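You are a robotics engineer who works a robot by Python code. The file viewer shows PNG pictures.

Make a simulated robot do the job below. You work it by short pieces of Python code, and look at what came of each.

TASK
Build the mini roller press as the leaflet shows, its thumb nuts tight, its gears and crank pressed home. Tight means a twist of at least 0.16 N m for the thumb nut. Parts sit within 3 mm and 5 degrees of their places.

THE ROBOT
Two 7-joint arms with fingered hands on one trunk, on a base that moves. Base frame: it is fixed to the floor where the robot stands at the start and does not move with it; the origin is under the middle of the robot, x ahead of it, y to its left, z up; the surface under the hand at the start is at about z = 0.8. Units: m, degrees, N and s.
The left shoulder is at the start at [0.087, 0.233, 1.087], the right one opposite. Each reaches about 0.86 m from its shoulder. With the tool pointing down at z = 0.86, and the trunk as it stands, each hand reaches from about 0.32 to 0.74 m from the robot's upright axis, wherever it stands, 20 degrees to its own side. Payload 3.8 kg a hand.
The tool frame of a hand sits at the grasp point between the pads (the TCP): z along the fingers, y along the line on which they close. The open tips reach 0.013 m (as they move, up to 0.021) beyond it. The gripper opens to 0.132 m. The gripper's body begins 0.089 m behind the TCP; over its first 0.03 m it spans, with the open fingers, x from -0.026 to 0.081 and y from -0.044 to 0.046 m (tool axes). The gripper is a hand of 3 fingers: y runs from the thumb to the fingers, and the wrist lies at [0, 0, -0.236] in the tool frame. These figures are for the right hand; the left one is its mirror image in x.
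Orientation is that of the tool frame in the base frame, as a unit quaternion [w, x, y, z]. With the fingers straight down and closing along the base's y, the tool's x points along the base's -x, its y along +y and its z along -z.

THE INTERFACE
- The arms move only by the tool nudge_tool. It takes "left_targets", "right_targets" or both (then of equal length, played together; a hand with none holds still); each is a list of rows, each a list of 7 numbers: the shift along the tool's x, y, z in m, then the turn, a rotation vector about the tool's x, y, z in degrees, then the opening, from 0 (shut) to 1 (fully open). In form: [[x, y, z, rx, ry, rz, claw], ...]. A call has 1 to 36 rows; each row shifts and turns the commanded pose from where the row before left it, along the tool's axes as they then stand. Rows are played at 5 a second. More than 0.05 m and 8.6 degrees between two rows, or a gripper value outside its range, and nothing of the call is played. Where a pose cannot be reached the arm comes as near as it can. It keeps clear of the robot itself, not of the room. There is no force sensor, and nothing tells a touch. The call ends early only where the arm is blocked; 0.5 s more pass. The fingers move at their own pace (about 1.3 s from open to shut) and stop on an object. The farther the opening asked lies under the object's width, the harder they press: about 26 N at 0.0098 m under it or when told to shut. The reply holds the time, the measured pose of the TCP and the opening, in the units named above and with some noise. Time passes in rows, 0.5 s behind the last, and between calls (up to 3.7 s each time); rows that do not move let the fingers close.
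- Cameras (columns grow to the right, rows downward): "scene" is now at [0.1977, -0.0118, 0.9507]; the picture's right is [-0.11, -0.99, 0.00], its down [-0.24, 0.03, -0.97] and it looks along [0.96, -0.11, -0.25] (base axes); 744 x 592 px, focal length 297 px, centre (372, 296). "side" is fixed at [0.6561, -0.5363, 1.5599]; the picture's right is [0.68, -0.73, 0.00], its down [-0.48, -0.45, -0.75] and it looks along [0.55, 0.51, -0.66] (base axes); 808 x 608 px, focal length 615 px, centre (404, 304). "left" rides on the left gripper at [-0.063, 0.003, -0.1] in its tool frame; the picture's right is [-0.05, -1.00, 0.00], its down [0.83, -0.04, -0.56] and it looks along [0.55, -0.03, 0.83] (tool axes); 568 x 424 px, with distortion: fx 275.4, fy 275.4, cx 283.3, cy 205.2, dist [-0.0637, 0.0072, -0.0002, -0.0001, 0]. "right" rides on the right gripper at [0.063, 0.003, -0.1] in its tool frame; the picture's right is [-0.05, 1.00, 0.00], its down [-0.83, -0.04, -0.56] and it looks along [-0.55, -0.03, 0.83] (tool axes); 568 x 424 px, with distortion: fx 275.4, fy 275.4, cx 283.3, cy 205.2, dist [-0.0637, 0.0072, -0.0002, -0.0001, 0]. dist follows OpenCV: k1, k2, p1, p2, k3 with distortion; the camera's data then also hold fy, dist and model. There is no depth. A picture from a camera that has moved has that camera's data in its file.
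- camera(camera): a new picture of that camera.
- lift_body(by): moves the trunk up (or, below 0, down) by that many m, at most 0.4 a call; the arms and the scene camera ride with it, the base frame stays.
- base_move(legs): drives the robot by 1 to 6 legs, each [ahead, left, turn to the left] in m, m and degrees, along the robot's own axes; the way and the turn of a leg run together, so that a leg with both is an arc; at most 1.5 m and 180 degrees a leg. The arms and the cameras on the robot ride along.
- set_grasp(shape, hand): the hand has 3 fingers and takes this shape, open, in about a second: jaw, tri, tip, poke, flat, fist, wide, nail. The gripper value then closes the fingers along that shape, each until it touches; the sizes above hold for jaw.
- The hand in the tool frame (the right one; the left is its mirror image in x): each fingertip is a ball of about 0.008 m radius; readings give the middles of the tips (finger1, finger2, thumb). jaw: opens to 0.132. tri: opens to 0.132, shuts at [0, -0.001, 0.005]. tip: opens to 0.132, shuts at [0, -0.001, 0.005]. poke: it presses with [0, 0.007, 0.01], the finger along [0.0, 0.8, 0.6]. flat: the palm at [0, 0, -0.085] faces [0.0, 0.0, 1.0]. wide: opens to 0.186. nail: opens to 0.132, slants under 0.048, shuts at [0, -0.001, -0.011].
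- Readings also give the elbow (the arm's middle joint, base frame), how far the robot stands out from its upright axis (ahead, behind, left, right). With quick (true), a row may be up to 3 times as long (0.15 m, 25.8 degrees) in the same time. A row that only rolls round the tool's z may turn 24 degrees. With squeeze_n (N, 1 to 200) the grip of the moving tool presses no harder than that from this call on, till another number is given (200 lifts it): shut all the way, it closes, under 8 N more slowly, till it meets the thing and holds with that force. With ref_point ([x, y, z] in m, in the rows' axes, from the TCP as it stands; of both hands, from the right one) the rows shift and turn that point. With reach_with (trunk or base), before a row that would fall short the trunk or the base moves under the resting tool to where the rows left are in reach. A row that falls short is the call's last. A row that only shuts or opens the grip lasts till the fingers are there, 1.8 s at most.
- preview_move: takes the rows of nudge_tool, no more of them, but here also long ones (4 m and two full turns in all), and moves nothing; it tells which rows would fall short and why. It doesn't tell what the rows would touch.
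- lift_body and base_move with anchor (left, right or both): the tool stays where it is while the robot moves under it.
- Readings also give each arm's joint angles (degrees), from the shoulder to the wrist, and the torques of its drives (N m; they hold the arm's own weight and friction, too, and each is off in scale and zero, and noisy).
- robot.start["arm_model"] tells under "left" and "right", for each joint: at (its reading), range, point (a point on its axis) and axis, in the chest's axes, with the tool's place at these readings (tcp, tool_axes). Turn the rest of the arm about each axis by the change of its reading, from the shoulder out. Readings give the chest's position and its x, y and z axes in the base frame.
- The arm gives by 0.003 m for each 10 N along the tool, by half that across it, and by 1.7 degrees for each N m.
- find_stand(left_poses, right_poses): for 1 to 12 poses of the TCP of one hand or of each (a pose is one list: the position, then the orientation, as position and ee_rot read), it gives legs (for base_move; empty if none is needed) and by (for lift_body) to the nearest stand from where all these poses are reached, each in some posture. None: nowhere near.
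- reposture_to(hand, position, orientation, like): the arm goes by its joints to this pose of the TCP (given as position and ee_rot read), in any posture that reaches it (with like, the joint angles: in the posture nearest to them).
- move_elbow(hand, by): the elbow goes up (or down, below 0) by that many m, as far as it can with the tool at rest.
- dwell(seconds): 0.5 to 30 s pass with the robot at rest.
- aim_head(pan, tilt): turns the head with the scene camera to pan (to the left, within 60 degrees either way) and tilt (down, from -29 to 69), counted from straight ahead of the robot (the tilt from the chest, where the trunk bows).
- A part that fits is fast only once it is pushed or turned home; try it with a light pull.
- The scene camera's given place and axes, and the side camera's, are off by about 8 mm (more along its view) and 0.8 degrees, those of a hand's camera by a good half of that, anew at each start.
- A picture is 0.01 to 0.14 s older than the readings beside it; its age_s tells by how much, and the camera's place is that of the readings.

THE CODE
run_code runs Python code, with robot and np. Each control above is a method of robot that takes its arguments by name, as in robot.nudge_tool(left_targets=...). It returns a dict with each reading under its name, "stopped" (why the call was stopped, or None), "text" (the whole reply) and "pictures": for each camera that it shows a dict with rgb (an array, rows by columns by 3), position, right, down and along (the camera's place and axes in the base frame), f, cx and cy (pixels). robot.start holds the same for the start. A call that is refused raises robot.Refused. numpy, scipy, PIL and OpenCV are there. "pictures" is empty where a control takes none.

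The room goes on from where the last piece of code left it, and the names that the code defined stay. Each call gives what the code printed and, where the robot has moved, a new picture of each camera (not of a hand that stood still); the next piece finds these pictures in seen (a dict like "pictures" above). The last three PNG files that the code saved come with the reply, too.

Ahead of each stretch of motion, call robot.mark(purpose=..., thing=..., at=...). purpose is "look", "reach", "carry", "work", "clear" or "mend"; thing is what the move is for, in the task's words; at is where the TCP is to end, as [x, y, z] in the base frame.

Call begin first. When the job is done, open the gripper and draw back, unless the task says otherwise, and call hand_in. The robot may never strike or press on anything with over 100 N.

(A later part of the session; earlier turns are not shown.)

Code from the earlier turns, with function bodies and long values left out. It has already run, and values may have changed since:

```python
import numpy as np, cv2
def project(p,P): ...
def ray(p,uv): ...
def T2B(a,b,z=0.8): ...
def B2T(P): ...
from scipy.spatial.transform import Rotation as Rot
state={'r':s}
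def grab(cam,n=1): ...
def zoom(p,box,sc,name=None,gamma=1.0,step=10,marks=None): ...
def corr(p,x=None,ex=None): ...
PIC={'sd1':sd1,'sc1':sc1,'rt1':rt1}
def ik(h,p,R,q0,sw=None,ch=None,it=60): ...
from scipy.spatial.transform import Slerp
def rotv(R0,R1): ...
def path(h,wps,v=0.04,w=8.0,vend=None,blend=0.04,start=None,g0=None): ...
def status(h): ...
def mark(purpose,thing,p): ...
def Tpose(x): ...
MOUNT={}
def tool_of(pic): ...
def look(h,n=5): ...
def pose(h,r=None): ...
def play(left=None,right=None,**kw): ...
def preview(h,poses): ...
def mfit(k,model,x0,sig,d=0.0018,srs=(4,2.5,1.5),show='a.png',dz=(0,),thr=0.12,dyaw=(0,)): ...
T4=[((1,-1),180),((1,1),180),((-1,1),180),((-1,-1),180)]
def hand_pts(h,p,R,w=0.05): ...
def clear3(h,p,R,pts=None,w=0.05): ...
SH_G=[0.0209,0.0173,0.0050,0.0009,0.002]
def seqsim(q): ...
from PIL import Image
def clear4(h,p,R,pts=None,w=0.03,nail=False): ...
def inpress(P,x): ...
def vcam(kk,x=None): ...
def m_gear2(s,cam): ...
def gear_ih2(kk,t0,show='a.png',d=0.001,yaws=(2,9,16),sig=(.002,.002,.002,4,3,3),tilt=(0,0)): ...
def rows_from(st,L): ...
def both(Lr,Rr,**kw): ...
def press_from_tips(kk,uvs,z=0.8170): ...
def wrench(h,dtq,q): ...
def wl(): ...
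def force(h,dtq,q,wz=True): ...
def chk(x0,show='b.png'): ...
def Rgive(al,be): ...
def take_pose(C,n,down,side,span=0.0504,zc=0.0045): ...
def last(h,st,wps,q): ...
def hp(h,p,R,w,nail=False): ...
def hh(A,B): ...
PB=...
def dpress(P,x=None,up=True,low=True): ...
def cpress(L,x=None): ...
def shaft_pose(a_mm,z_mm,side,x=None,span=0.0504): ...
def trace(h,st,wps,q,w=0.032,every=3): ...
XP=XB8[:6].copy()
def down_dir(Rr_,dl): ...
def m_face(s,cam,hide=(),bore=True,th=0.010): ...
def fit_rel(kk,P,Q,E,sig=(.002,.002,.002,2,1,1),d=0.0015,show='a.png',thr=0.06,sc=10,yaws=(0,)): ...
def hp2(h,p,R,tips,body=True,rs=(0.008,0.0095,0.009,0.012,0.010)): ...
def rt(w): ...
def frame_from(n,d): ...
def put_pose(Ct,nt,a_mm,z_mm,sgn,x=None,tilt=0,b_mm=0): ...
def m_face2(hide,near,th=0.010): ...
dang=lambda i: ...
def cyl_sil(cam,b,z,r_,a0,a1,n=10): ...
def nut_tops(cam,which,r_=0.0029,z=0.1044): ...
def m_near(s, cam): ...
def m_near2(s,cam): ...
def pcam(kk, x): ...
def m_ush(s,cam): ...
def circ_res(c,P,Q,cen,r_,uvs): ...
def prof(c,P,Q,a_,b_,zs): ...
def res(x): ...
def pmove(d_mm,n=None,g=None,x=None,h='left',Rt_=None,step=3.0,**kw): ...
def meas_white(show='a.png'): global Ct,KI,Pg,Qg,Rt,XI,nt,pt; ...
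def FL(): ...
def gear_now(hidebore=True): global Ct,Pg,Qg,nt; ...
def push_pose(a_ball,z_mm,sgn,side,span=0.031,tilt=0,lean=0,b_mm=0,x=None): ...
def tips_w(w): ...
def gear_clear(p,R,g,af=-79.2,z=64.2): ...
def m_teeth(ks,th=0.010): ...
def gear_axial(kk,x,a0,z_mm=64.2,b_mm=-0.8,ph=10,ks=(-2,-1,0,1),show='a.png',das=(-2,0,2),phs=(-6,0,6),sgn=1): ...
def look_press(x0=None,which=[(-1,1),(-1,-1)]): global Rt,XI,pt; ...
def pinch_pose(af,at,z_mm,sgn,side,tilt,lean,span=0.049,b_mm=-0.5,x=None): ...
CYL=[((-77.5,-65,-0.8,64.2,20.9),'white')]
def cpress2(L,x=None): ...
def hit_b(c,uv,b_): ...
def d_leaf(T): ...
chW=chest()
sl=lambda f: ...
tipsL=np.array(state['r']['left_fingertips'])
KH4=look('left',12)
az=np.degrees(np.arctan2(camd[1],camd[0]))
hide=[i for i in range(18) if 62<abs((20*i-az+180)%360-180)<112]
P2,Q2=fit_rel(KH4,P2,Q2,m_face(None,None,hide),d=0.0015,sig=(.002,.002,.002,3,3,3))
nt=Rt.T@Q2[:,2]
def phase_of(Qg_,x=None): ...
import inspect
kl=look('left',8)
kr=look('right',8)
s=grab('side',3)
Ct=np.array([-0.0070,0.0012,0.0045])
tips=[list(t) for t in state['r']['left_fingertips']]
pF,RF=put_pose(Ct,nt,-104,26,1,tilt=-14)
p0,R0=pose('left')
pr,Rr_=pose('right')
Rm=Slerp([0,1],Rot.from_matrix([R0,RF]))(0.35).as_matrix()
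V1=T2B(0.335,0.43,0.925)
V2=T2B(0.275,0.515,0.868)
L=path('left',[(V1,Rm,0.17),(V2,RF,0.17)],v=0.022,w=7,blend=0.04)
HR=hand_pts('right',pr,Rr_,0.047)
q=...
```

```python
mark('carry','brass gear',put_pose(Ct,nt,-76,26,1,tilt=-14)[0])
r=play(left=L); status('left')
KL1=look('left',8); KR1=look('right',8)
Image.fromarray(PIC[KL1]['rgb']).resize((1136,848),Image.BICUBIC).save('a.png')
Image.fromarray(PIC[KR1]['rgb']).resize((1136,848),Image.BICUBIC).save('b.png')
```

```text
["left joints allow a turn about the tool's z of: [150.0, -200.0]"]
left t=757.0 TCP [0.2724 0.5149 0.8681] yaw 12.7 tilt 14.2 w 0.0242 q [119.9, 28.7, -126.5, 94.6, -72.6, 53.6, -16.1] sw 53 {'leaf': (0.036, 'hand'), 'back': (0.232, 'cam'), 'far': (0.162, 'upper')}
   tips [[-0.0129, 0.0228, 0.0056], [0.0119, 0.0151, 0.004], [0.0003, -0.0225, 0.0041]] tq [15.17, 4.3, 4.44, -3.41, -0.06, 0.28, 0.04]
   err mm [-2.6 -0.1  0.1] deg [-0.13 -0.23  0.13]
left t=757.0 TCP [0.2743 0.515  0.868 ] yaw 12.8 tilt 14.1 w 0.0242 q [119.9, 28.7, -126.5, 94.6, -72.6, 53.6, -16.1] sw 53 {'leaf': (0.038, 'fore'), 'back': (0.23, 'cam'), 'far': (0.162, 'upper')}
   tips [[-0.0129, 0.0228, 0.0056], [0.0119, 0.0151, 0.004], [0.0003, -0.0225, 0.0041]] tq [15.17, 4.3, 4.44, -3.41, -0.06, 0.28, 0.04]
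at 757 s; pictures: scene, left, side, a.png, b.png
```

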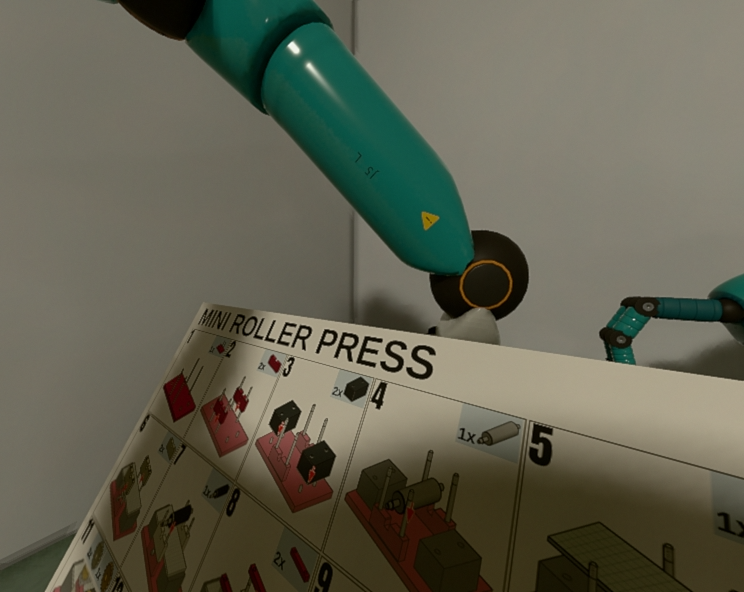

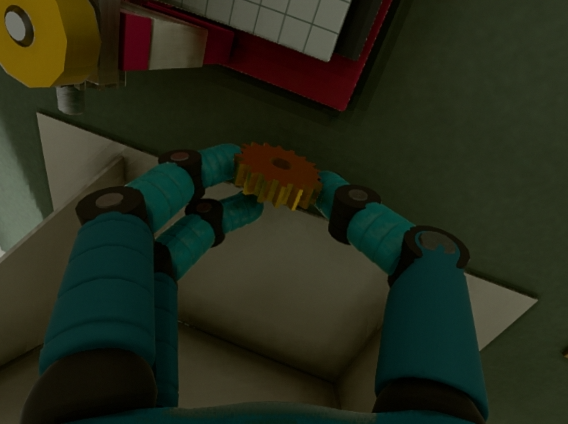

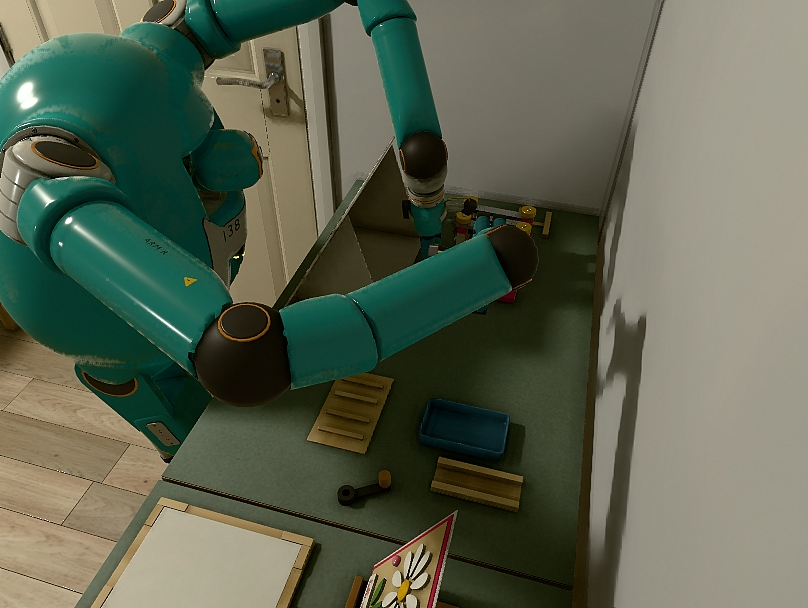

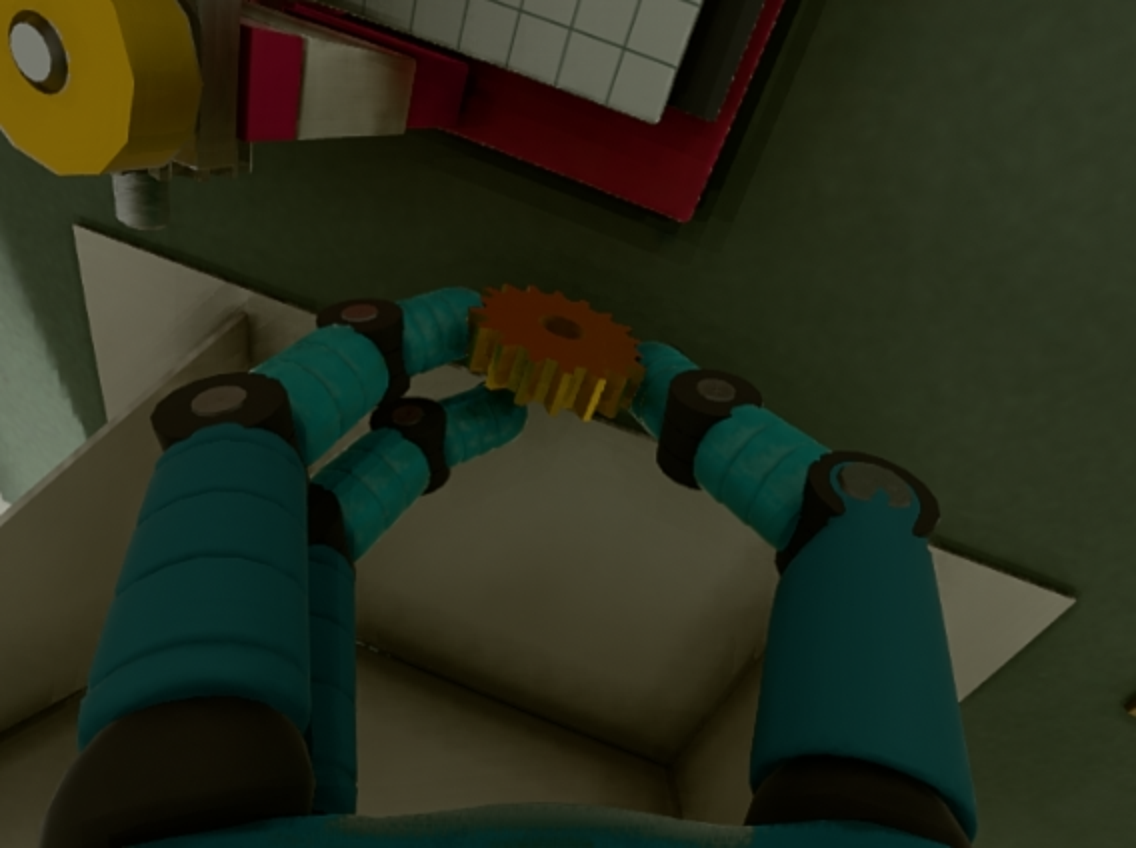

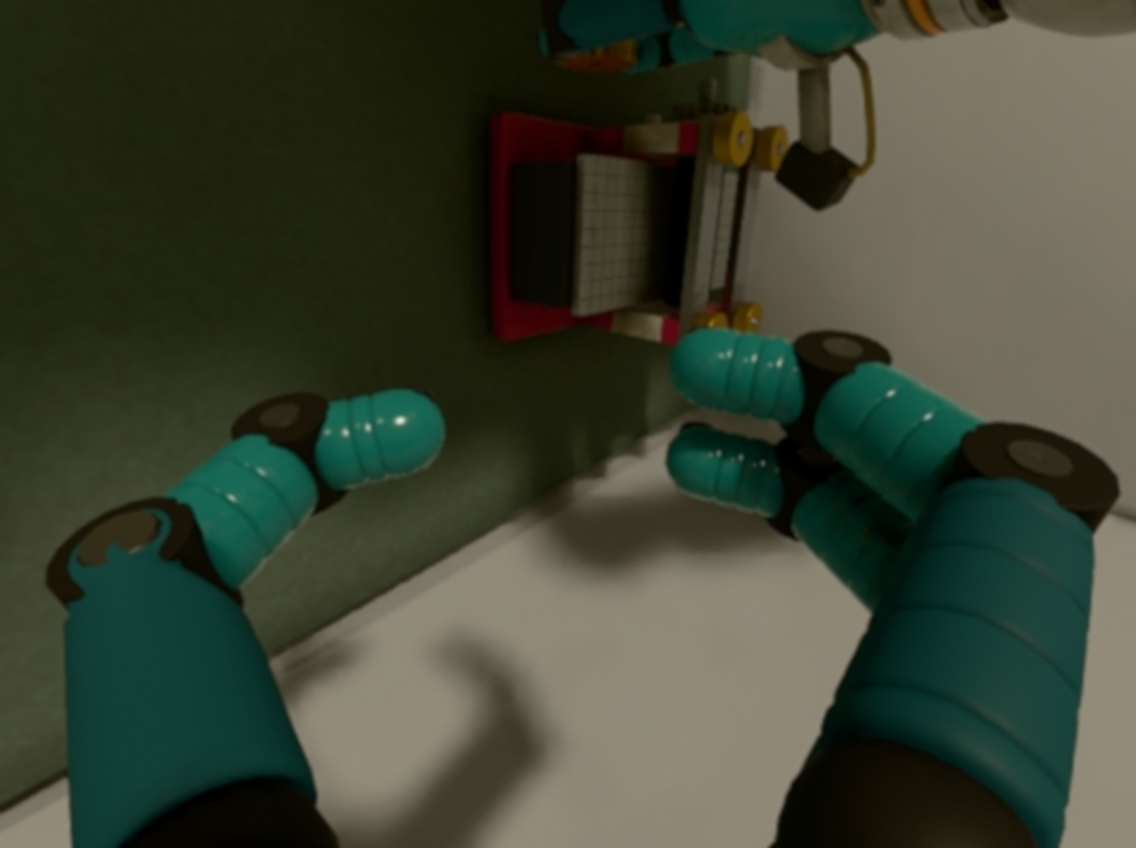

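```python
pt4,Rt4=tool_of(PIC['KH4'] if 'KH4' in PIC else PIC[KH4]); 
tP=Rt4.T@(P2-pt4); tQ=Rt4.T@Q2; print('old in tool',(tP*1000).round(2),tQ[:,2].round(3))
pt,Rt=tool_of(PIC[KL1])
E=m_face(None,None,hide,True)
P3,Q3=fit_rel(KL1,pt+Rt@tP,Rt@tQ,E,sig=(.002,.002,.002,2,2,2),d=0.001,show='a.png')
tP3=Rt.T@(P3-pt); tQ3=Rt.T@Q3; print('new in tool',(tP3*1000).round(2),tQ3[:,2].round(3),'mid',((tP3-0.005*tQ3[:,2])*1000).round(2))
P0_,Q0_=Tpose(XP)
pts=[P0_+Q0_@np.array(v)/1000 for v in [(-78,0,25.8),(-66,0,25.8),(-93.5,-0.8,64.2),(-56,-29,104.4),(-66.3,-109,0)]]
zoom(PIC[KL1],(0,0,260,140),5,'b.png',gamma=0.6,marks=project(corr(PIC[KL1]),np.array(pts)))
zoom(PIC[KR1],(240,20,400,100),8,'c.png',gamma=0.6,marks=project(corr(PIC[KR1]),np.array(pts)));
```

```text
old in tool [-11.86  -0.1    5.19] [-0.966 -0.257  0.014]
fit [0.3005, 0.3001, 0.9003, 1.1312, -0.1282, -0.3356] 
  sd [0.0003, 0.0007, 0.0003, 0.2311, 0.2162, 0.2119] n 72 / 72 med|e| 0.18
new in tool [-12.08  -0.59   5.43] [-0.967 -0.254  0.019] mid [-7.25  0.68  5.33]
at 757 s; pictures: a.png, b.png, c.png
```

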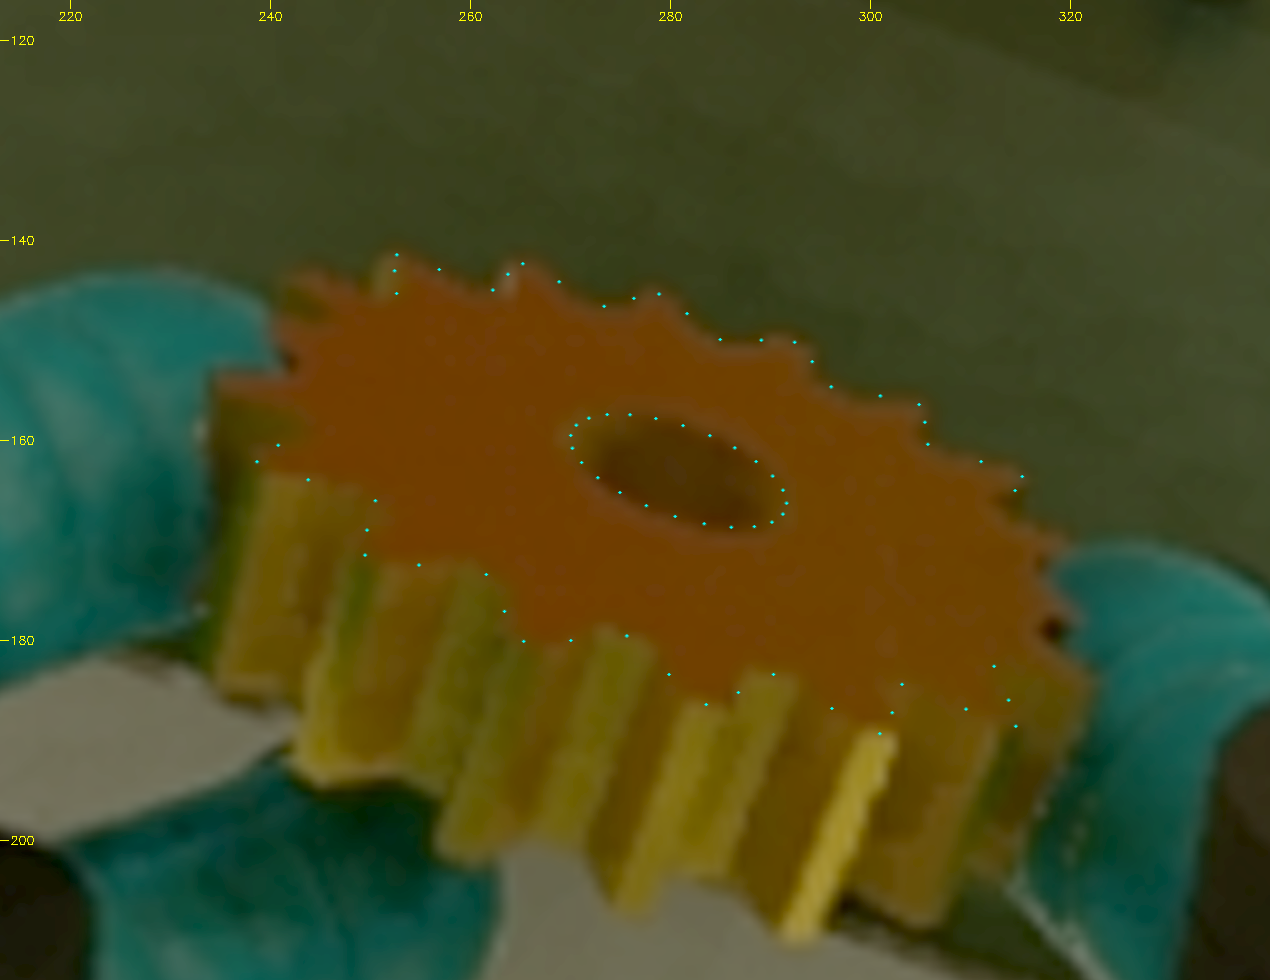

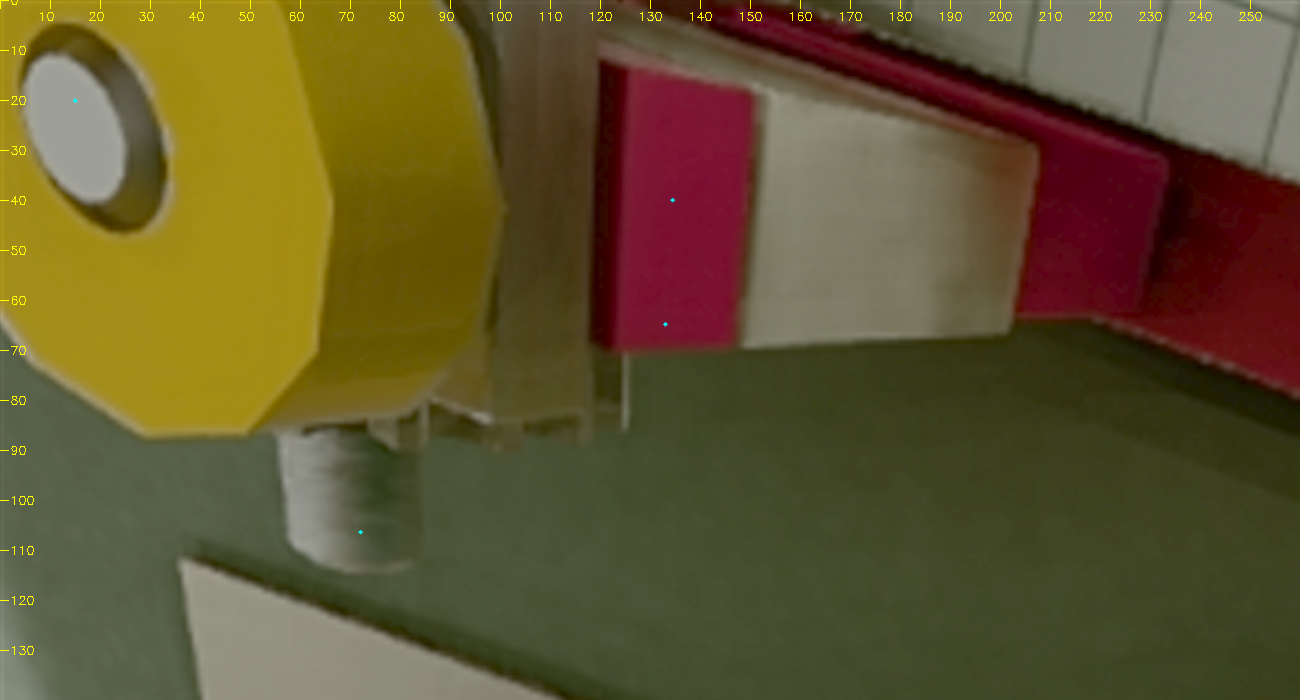

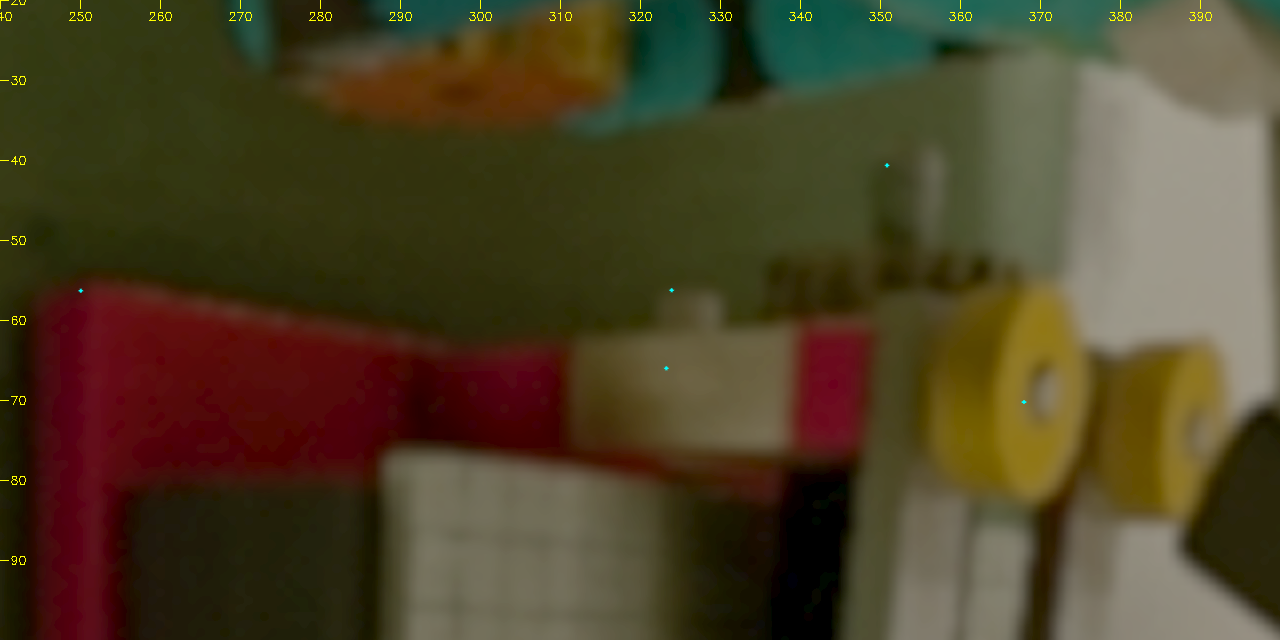

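```python
nt=tQ3[:,2].copy(); Ct=tP3-0.005*nt
tips=[[-0.0123,0.0235,0.0056],[0.0119,0.014,0.0035],[0.0003,-0.0215,0.0038]]
for tilt in (-12,-14,-16):
    p,R=put_pose(Ct,nt,-80,25.8,1,tilt=tilt); print(tilt,phase_of(R@tQ3))
P0_,Q0_=Tpose(XP)
def vis(p,R,tg):
    cam=p+R@MOUNT['left'][0]; T=P0_+Q0_@np.array(tg)/1000; S=[(cam+(T-cam)*t,0.0,'ray') for t in np.linspace(0,0.93,60)]
    H=hp2('left',p,R,tips,body=False)+[(p+R@Ct,0.02,'gear')]
    return cpress2(S)[:2],hh(S,H)[::2],inpress(cam,XP)
for am,b_,z_ in[(-106,-80,40),(-112,-80,35),(-115,-70,30),(-115,-60,30),(-120,-60,30),(-120,-75,35),(-125,-50,28)]:
    p,R=put_pose(Ct,nt,am,z_,1,tilt=-14,b_mm=b_); q,e,pts=ik('left',p,R,np.array(state['r']['left_joint angles']),None,chW)
    print(am,b_,z_,B2T(p).round(3),vis(p,R,(-75,0,25.8)),clear3('left',p,R,pts,0.03)['leaf'])
print(inpress(pt+Rt@Ct,XP))
```

```text
-12 5.079937967574551
-14 3.0799379675745797
-16 1.0799379675745513
-106 -80 40 [0.262 0.529 0.861] ((0.0013, 'white'), (0.0373, 'dist'), array([-54.7, -89.8, 147.2])) (0.033, 'wrist')
-112 -80 35 [0.256 0.529 0.856] ((0.0019, 'white'), (0.0412, 'dist'), array([-60.7, -89.8, 142.2])) (0.025, 'wrist')
-115 -70 30 [0.253 0.539 0.851] ((0.0008, 'white'), (0.0413, 'dist'), array([-63.7, -79.8, 137.2])) (0.021, 'wrist')
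-115 -60 30 [0.254 0.549 0.851] ((0.0, 'white'), (0.0395, 'dist'), array([-63.7, -69.8, 137.2])) (0.022, 'wrist')
-120 -60 30 [0.249 0.549 0.851] ((0.0, 'white'), (0.0429, 'dist'), array([-68.7, -69.8, 137.2])) (0.017, 'wrist')
-120 -75 35 [0.248 0.534 0.856] ((0.0011, 'white'), (0.0436, 'base'), array([-68.7, -84.8, 142.2])) (0.018, 'wrist')
-125 -50 28 [0.244 0.559 0.849] ((0.0, 'white'), (0.0446, 'base'), array([-73.7, -59.8, 135.2])) (0.012, 'wrist')
[-93.5 -92.7  48.2]
at 757 s; pictures: none, as the robot has not moved
```

```python
TILT=-12.5
p,R=put_pose(Ct,nt,-108,39,1,tilt=TILT,b_mm=-84)
r=play(left=path('left',[(p,R,0.17)],v=0.015)); 
KL2=look('left',10); pt,Rt=tool_of(PIC[KL2]); print(inpress(pt+Rt@Ct,XP))
pts=[P0_+Q0_@np.array(v)/1000 for v in [(-77,0,25.8),(-66,0,25.8),(-93.5,-0.8,64.2),(-56,-29,104.4),(-66.3,-109,0)]]
zoom(PIC[KL2],(0,0,240,140),5,'a.png',gamma=0.6,marks=project(corr(PIC[KL2]),np.array(pts)));
```

```text
["left joints allow a turn about the tool's z of: [160.0, -200.0]"]
left t=758.1 TCP [0.2591 0.5263 0.8585] yaw 12.8 tilt 12.7 w 0.025 q [119.4, 30.9, -127.7, 98.4, -74.8, 50.7, -14.4] sw 53 {'leaf': (0.023, 'fore'), 'back': (0.245, 'cam'), 'far': (0.152, 'elbow')}
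   tips [[-0.0115, 0.0234, 0.0052], [0.0124, 0.0135, 0.0029], [0.0003, -0.0225, 0.0041]] tq [14.29, 3.95, 4.12, -3.07, -0.04, 0.23, -0.02]
   err mm [-0.6  1.5 -1.5] deg [-0.22  0.03 -0.15]
[-107.9  -82.8   36.7]
at 758 s; pictures: scene, left, side, a.png
```

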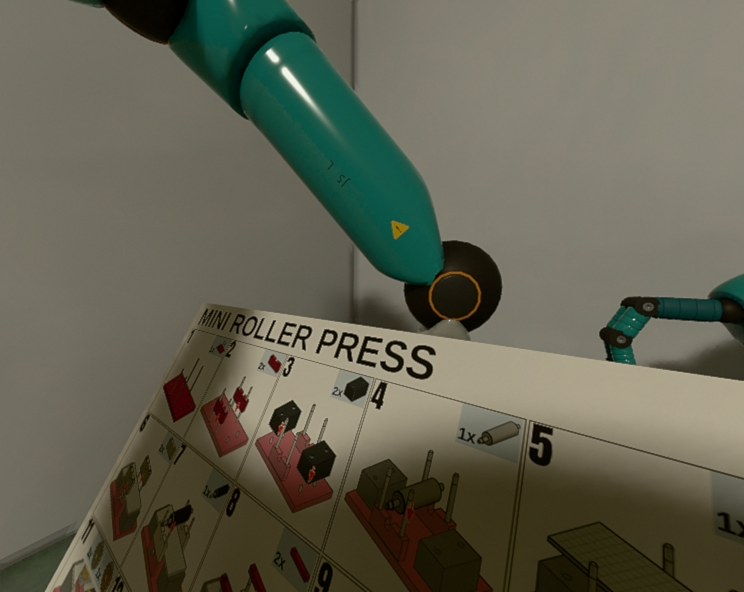

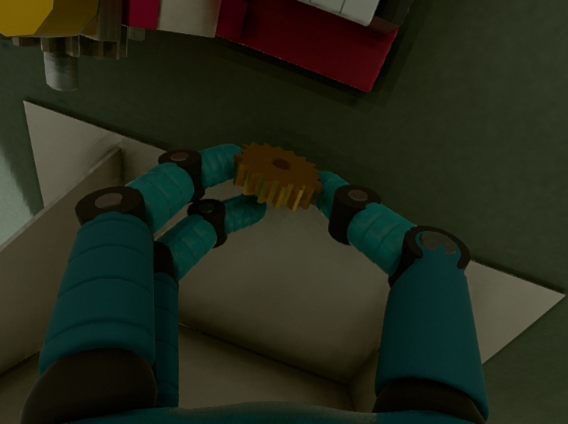

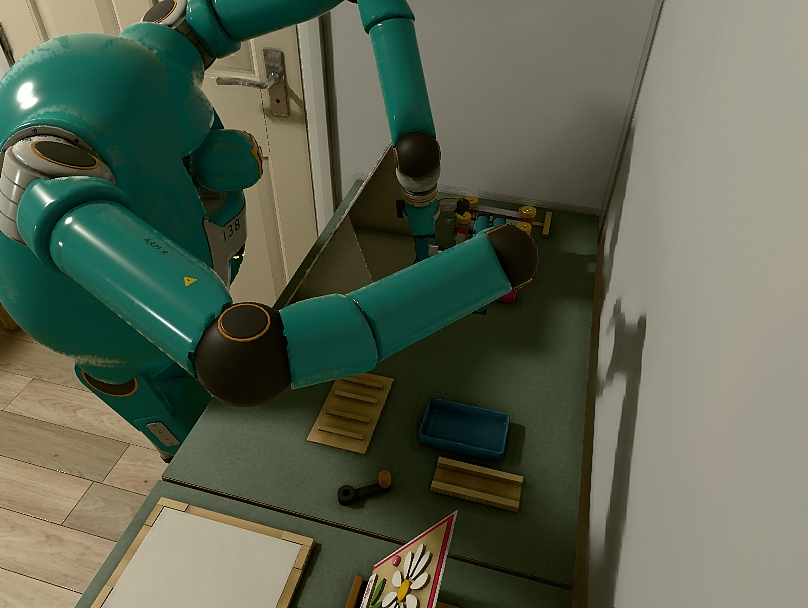

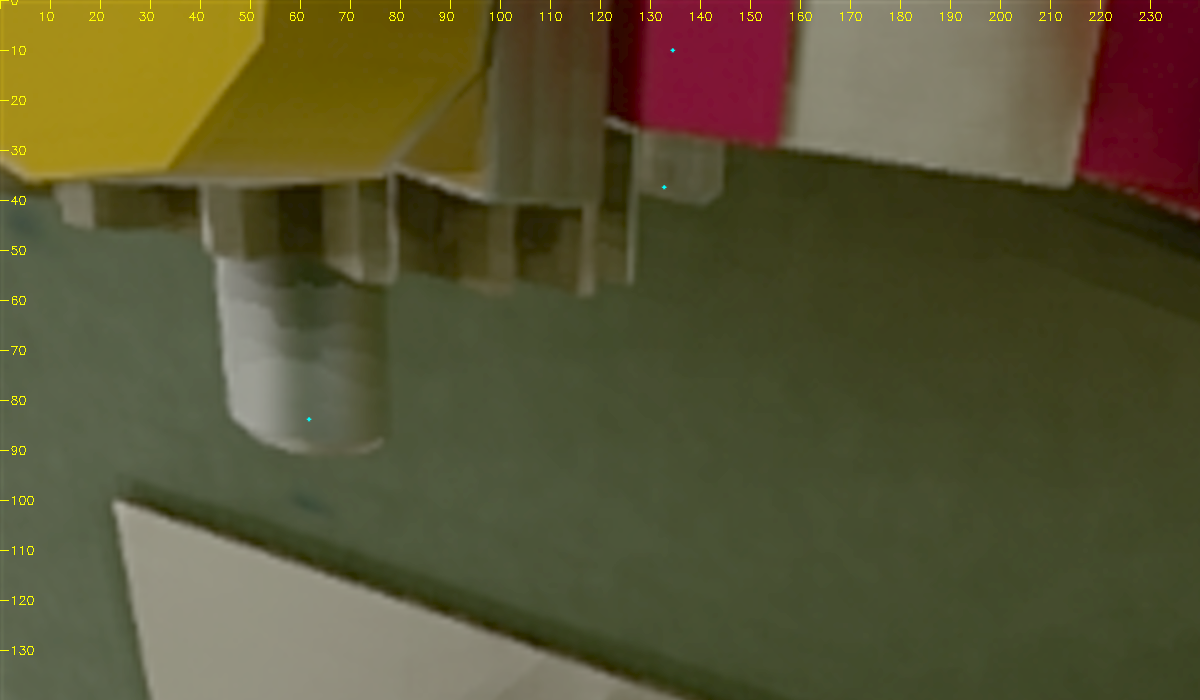

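```python
c=corr(PIC[KL2]); im=PIC[KL2]['rgb'].astype(float)
np.set_printoptions(linewidth=200,suppress=True)
for v in(31,34,37):
    print(v,[ (u,int(im[v,u].sum())) for u in range(138,151)])
for v in(60,68,76):
    print(v,[ (u,int(im[v,u].sum())) for u in range(40,50)],[ (u,int(im[v,u].sum()),int(im[v,u,1]-im[v,u,0])) for u in range(73,83)])
for u in(132,136,140): print(u,[(v,int(im[v,u].sum())) for v in range(36,45)])
```

```text
31 [(138, 103), (139, 111), (140, 110), (141, 100), (142, 97), (143, 98), (144, 98), (145, 53), (146, 38), (147, 44), (148, 44), (149, 43), (150, 46)]
34 [(138, 100), (139, 110), (140, 104), (141, 94), (142, 94), (143, 97), (144, 101), (145, 43), (146, 37), (147, 40), (148, 41), (149, 45), (150, 46)]
37 [(138, 109), (139, 109), (140, 103), (141, 94), (142, 96), (143, 99), (144, 98), (145, 48), (146, 45), (147, 46), (148, 46), (149, 44), (150, 47)]
60 [(40, 122), (41, 118), (42, 112), (43, 138), (44, 325), (45, 325), (46, 292), (47, 283), (48, 277), (49, 245)] [(73, 64, 0), (74, 63, 1), (75, 61, 2), (76, 61, 3), (77, 70, 5), (78, 89, 5), (79, 91, 6), (80, 93, 5), (81, 94, 6), (82, 96, 5)]
68 [(40, 130), (41, 130), (42, 126), (43, 122), (44, 176), (45, 302), (46, 323), (47, 315), (48, 314), (49, 312)] [(73, 74, 1), (74, 70, 2), (75, 65, 2), (76, 65, 3), (77, 68, 5), (78, 89, 5), (79, 94, 6), (80, 93, 7), (81, 94, 6), (82, 94, 6)]
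76 [(40, 124), (41, 124), (42, 123), (43, 123), (44, 116), (45, 170), (46, 333), (47, 332), (48, 332), (49, 333)] [(73, 91, 2), (74, 82, 2), (75, 78, 3), (76, 75, 3), (77, 79, 5), (78, 92, 5), (79, 102, 6), (80, 100, 6), (81, 99, 7), (82, 99, 7)]
132 [(36, 95), (37, 101), (38, 109), (39, 99), (40, 54), (41, 55), (42, 54), (43, 55), (44, 57)]
136 [(36, 100), (37, 99), (38, 96), (39, 99), (40, 87), (41, 53), (42, 49), (43, 51), (44, 53)]
140 [(36, 106), (37, 103), (38, 100), (39, 101), (40, 103), (41, 72), (42, 51), (43, 47), (44, 51)]
at 758 s; pictures: none, as the robot has not moved
```

```python
def sil_off(c,uv,b_,z_,x=XP):
    P0,Q=Tpose(x); o=Q.T@(c['position']-P0)*1000; d=Q.T@ray(c,uv); n=np.array([d[2],-d[1]]); n/=np.linalg.norm(n)
    t=((np.array([b_,z_])-o[1:])@d[1:])/(d[1:]@d[1:]); return round(float((o[1:]-[b_,z_])@n),2),n.round(2),round(float(o[0]+t*d[0]),1)
for uv in[(43.4,60),(44.2,68),(45.2,76),(77.4,60),(77.4,68),(77.5,76)]: print(uv,sil_off(c,uv,-0.8,64.2))
for uv in[(144.6,31),(144.5,34),(144.5,37)]: print(uv,sil_off(c,uv,0,25.8))
# end of the shafts
def cyl_hit(c,uv,b_,z_,r_,x=XP):
    P0,Q=Tpose(x); o=Q.T@(c['position']-P0)*1000; d=Q.T@ray(c,uv); oo=o[1:]-[b_,z_]; A=d[1:]@d[1:]; B=2*oo@d[1:]; C=oo@oo-r_**2
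    t=(-B-np.sqrt(B*B-4*A*C))/(2*A); return (o+t*d).round(1)
print(cyl_hit(c,(136,40.2),0,25.8,5),cyl_hit(c,(140,40.9),0,25.8,5),cyl_hit(c,(64,90.8),-0.8,64.2,5))
print(SH_G)
for n_ in('KSH','KI1r','KBS'):
    print(n_,globals().get(n_))
```

```text
(43.4, 60) (-4.77, array([-0.65, -0.76]), -86.1)
(44.2, 68) (-4.75, array([-0.65, -0.76]), -88.7)
(45.2, 76) (-4.68, array([-0.65, -0.76]), -91.4)
(77.4, 60) (5.13, array([-0.71, -0.7 ]), -84.4)
(77.4, 68) (5.04, array([-0.71, -0.71]), -87.1)
(77.5, 76) (4.98, array([-0.71, -0.71]), -90.0)
(144.6, 31) (4.62, array([-0.82, -0.58]), -73.1)
(144.5, 34) (4.68, array([-0.82, -0.57]), -74.4)
(144.5, 37) (4.78, array([-0.82, -0.57]), -75.6)
[-77.1  -4.   28.8] [-77.1  -4.8  27.2] [-94.3  -4.8  67.2]
[0.0209, 0.0173, 0.005, 0.0009, 0.002]
KSH lt202
KI1r rt253
KBS rt270
at 758 s; pictures: none, as the robot has not moved
```

```python
BL,ZL=0.35,25.9
W=[put_pose(Ct,nt,-103,28,1,tilt=TILT,b_mm=-25),put_pose(Ct,nt,-99,ZL,1,tilt=TILT,b_mm=BL),put_pose(Ct,nt,-88,ZL,1,tilt=TILT,b_mm=BL)]
L=path('left',[(a,b,0.17) for a,b in W],v=0.014,blend=0.008,vend=0.003)
q=np.array(state['r']['left_joint angles'])
for i,(pp,RR,g) in enumerate(L):
    q,e,pts=ik('left',pp,RR,q,None,chW); c_=clear3('left',pp,RR,pts,0.03); H=hp2('left',pp,RR,tips)
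    print(i,inpress(pp+RR@Ct,XP),c_['leaf'],cpress2(H),cpress2([l for l in H if l[2] in('cam','camarm','palm')]))
```

```text
0 [-107.3  -75.9   35.6] (0.031, 'wrist') (0.0331, 'white', 'dist') (0.0439, 'nut', 'cam')
1 [-106.4  -64.5   33.9] (0.032, 'fore') (0.026, 'ush', 'dist') (0.0357, 'nut', 'cam')
2 [-105.2  -51.3   31.9] (0.032, 'fore') (0.015, 'ush', 'dist') (0.0281, 'nut', 'cam')
3 [-104.1  -38.    30. ] (0.032, 'fore') (0.0074, 'ush', 'dist') (0.0233, 'nut', 'cam')
4 [-102.8  -24.7   28.1] (0.032, 'fore') (0.0056, 'ush', 'dist') (0.0212, 'nut', 'cam')
5 [-100.9  -11.6   26.9] (0.033, 'fore') (0.0101, 'ush', 'dist') (0.02, 'nut', 'cam')
6 [-98.6  -1.5  26.1] (0.033, 'fore') (0.0171, 'ush', 'dist') (0.0207, 'nut', 'cam')
7 [-92.5   0.4  25.9] (0.037, 'fore') (0.013, 'white', 'dist') (0.0164, 'nut', 'palm')
8 [-88.    0.4  25.9] (0.04, 'fore') (0.0093, 'white', 'dist') (0.0136, 'nut', 'palm')
at 758 s; pictures: none, as the robot has not moved
```

```python
r=play(left=L)
KL3=look('left',12); pt,Rt=tool_of(PIC[KL3]); print(inpress(pt+Rt@Ct,XP),Q0_.T@Rt@nt,phase_of(Rt@tQ3))
tq0=np.array(state['r']['left_joint torques'])
KR3=look('right',10)
pts=[P0_+Q0_@np.array(v)/1000 for v in [(-77,BL,ZL),(-93.5,-0.8,64.2),(-56,-29,104.4),(-56,29,104.4)]]+[pt+Rt@tP3]
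zoom(PIC[KL3],(0,0,568,424),2,'a.png',gamma=0.7,marks=project(corr(PIC[KL3]),np.array(pts)),step=50)
zoom(PIC[KR3],(270,10,400,90),9,'b.png',gamma=0.6,marks=project(corr(PIC[KR3]),np.array(pts)));
```

```text
["left joints allow a turn about the tool's z of: [140.0, -200.0]"]
left t=760.5 TCP [0.2841 0.6076 0.8479] yaw 12.6 tilt 12.3 w 0.0249 q [111.4, 41.4, -124.7, 93.1, -80.3, 53.9, -25.3] sw 47 {'leaf': (0.029, 'fore'), 'back': (0.221, 'cam'), 'far': (0.086, 'elbow')}
   tips [[-0.0115, 0.0234, 0.0052], [0.0118, 0.0129, 0.0033], [0.0003, -0.0225, 0.0041]] tq [15.64, 3.46, 4.86, -2.97, -0.1, 0.2, -0.01]
   err mm [ 0.7 -0.5  1. ] deg [ 0.3   0.03 -0.07]
[-86.5   1.   27. ] [0.99999889 0.00081793 0.00124511] 4.7450475264259495
at 761 s; pictures: scene, left, side, a.png, b.png
```

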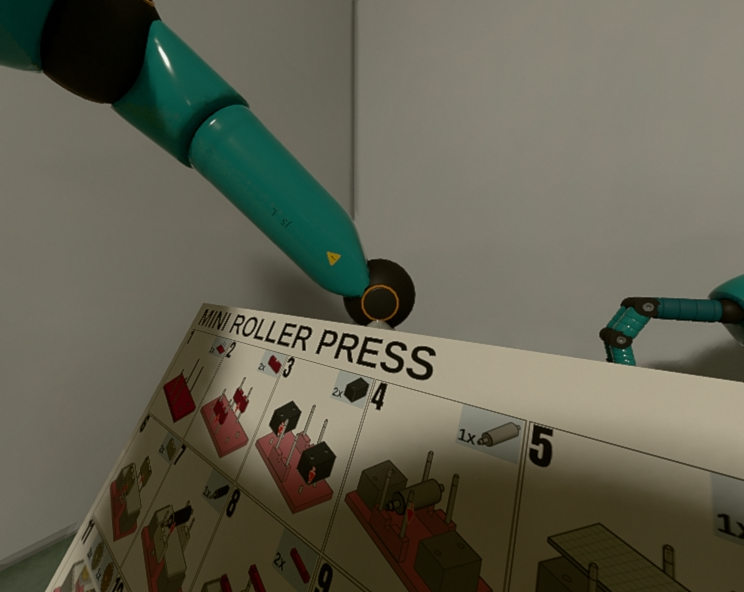

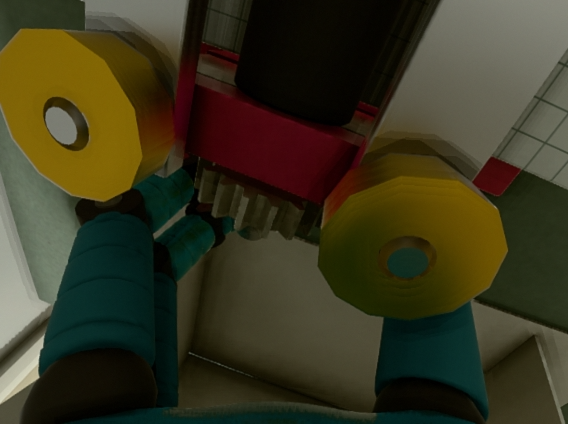

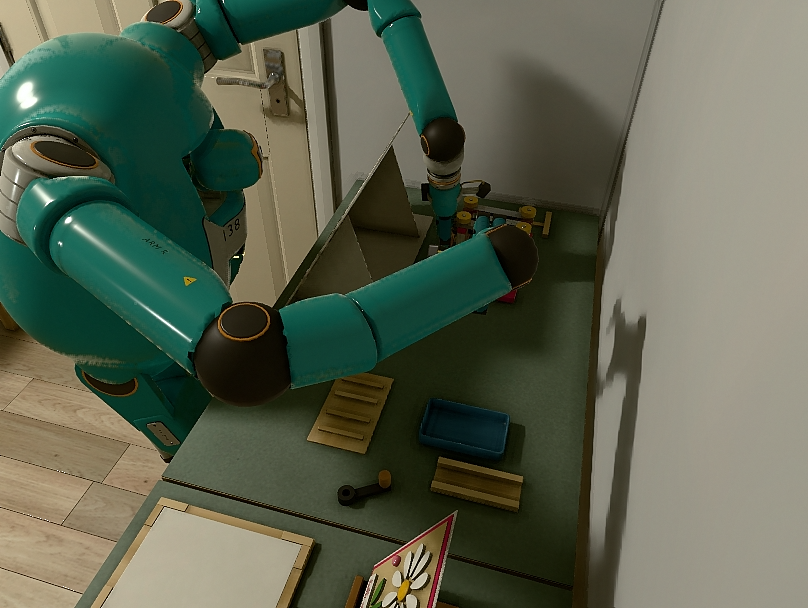

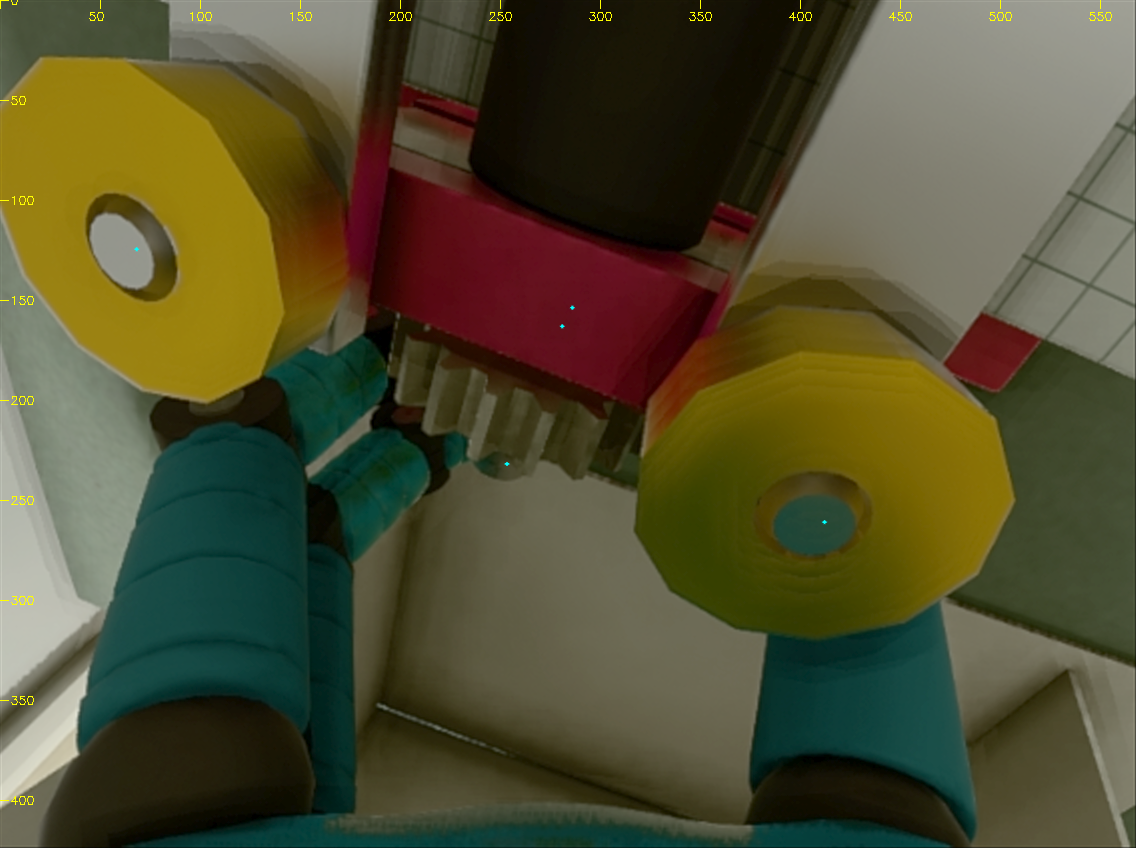

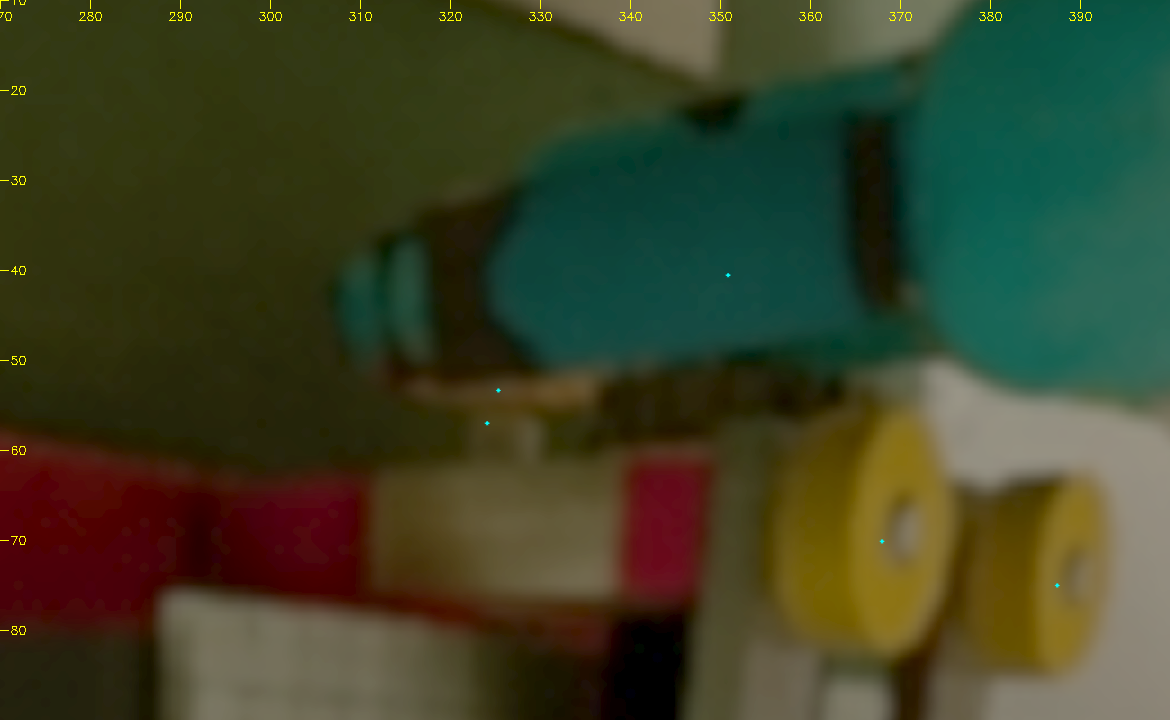

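```python
print(T4)
XI=mfit(KL3,lambda s,c:nut_tops(c,[(-1,1),(-1,-1)]),list(XP),[.002,.002,.002,0.3,0,0],d=0.001,dz=(-0.001,0,0.001),srs=(5,3,2,1.5),show='a.png',thr=0.07)
print('gear mid',inpress(pt+Rt@Ct,XI),'cam',inpress(corr(PIC[KL3])['position'],XI))
```

```text
[((1, -1), 180), ((1, 1), 180), ((-1, 1), 180), ((-1, -1), 180)]
fit [0.3781, 0.6083, 0.8172, -2.3626, 0.0, 0.0] 
  sd [0.0, 0.0001, 0.0, 0.0625, 0.0, 0.0] n 23 / 32 med|e| 0.33
gear mid [-86.2   0.2  26.4] cam [-34.   -8.8 139.1]
at 761 s; pictures: a.png
```

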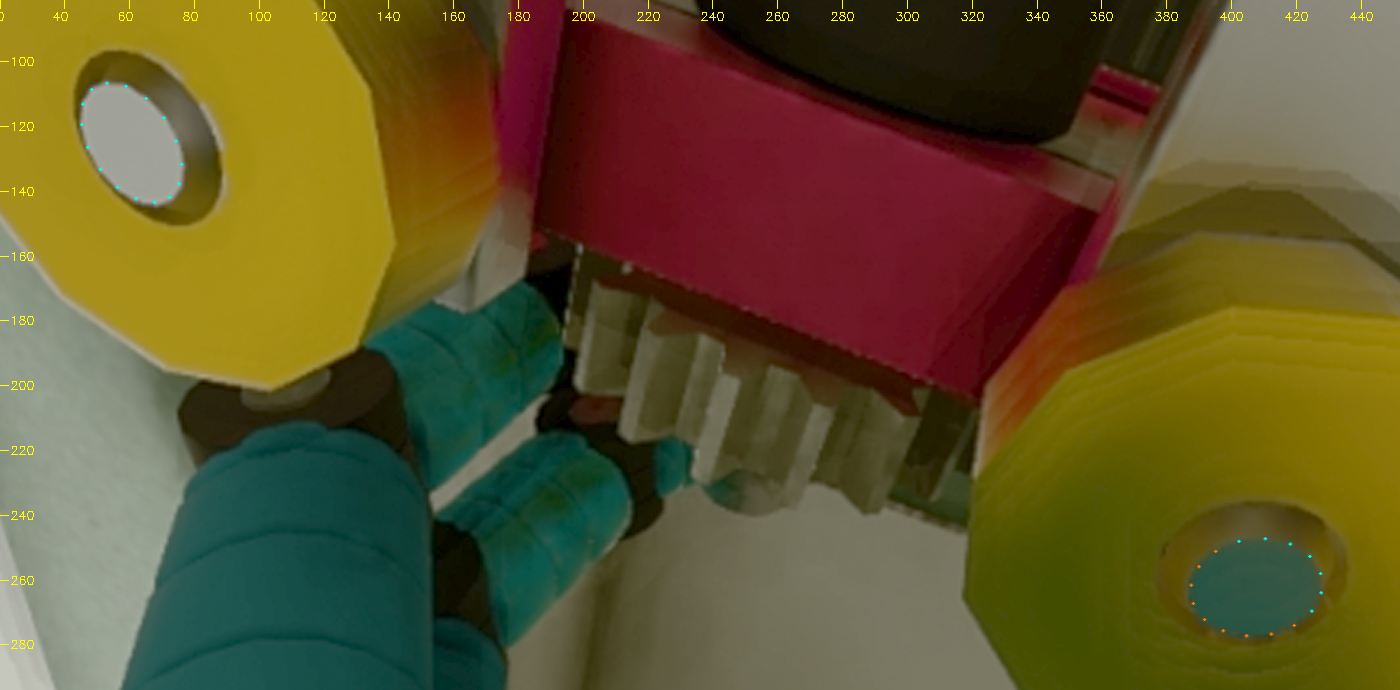

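```python
a_,ph_=gear_axial(KL3,XI,-67.9,64.2,-0.8,ph=3.5,ks=(-2,-1,0,1),show='a.png',das=(-1,0,1),phs=(-4,0,4))
print(phase_of(Rt@tQ3,XI))
```

```text
inner face a -68.22  b -0.22 phase 3.0 score 40/56
4.745068185123884
at 761 s; pictures: a.png
```

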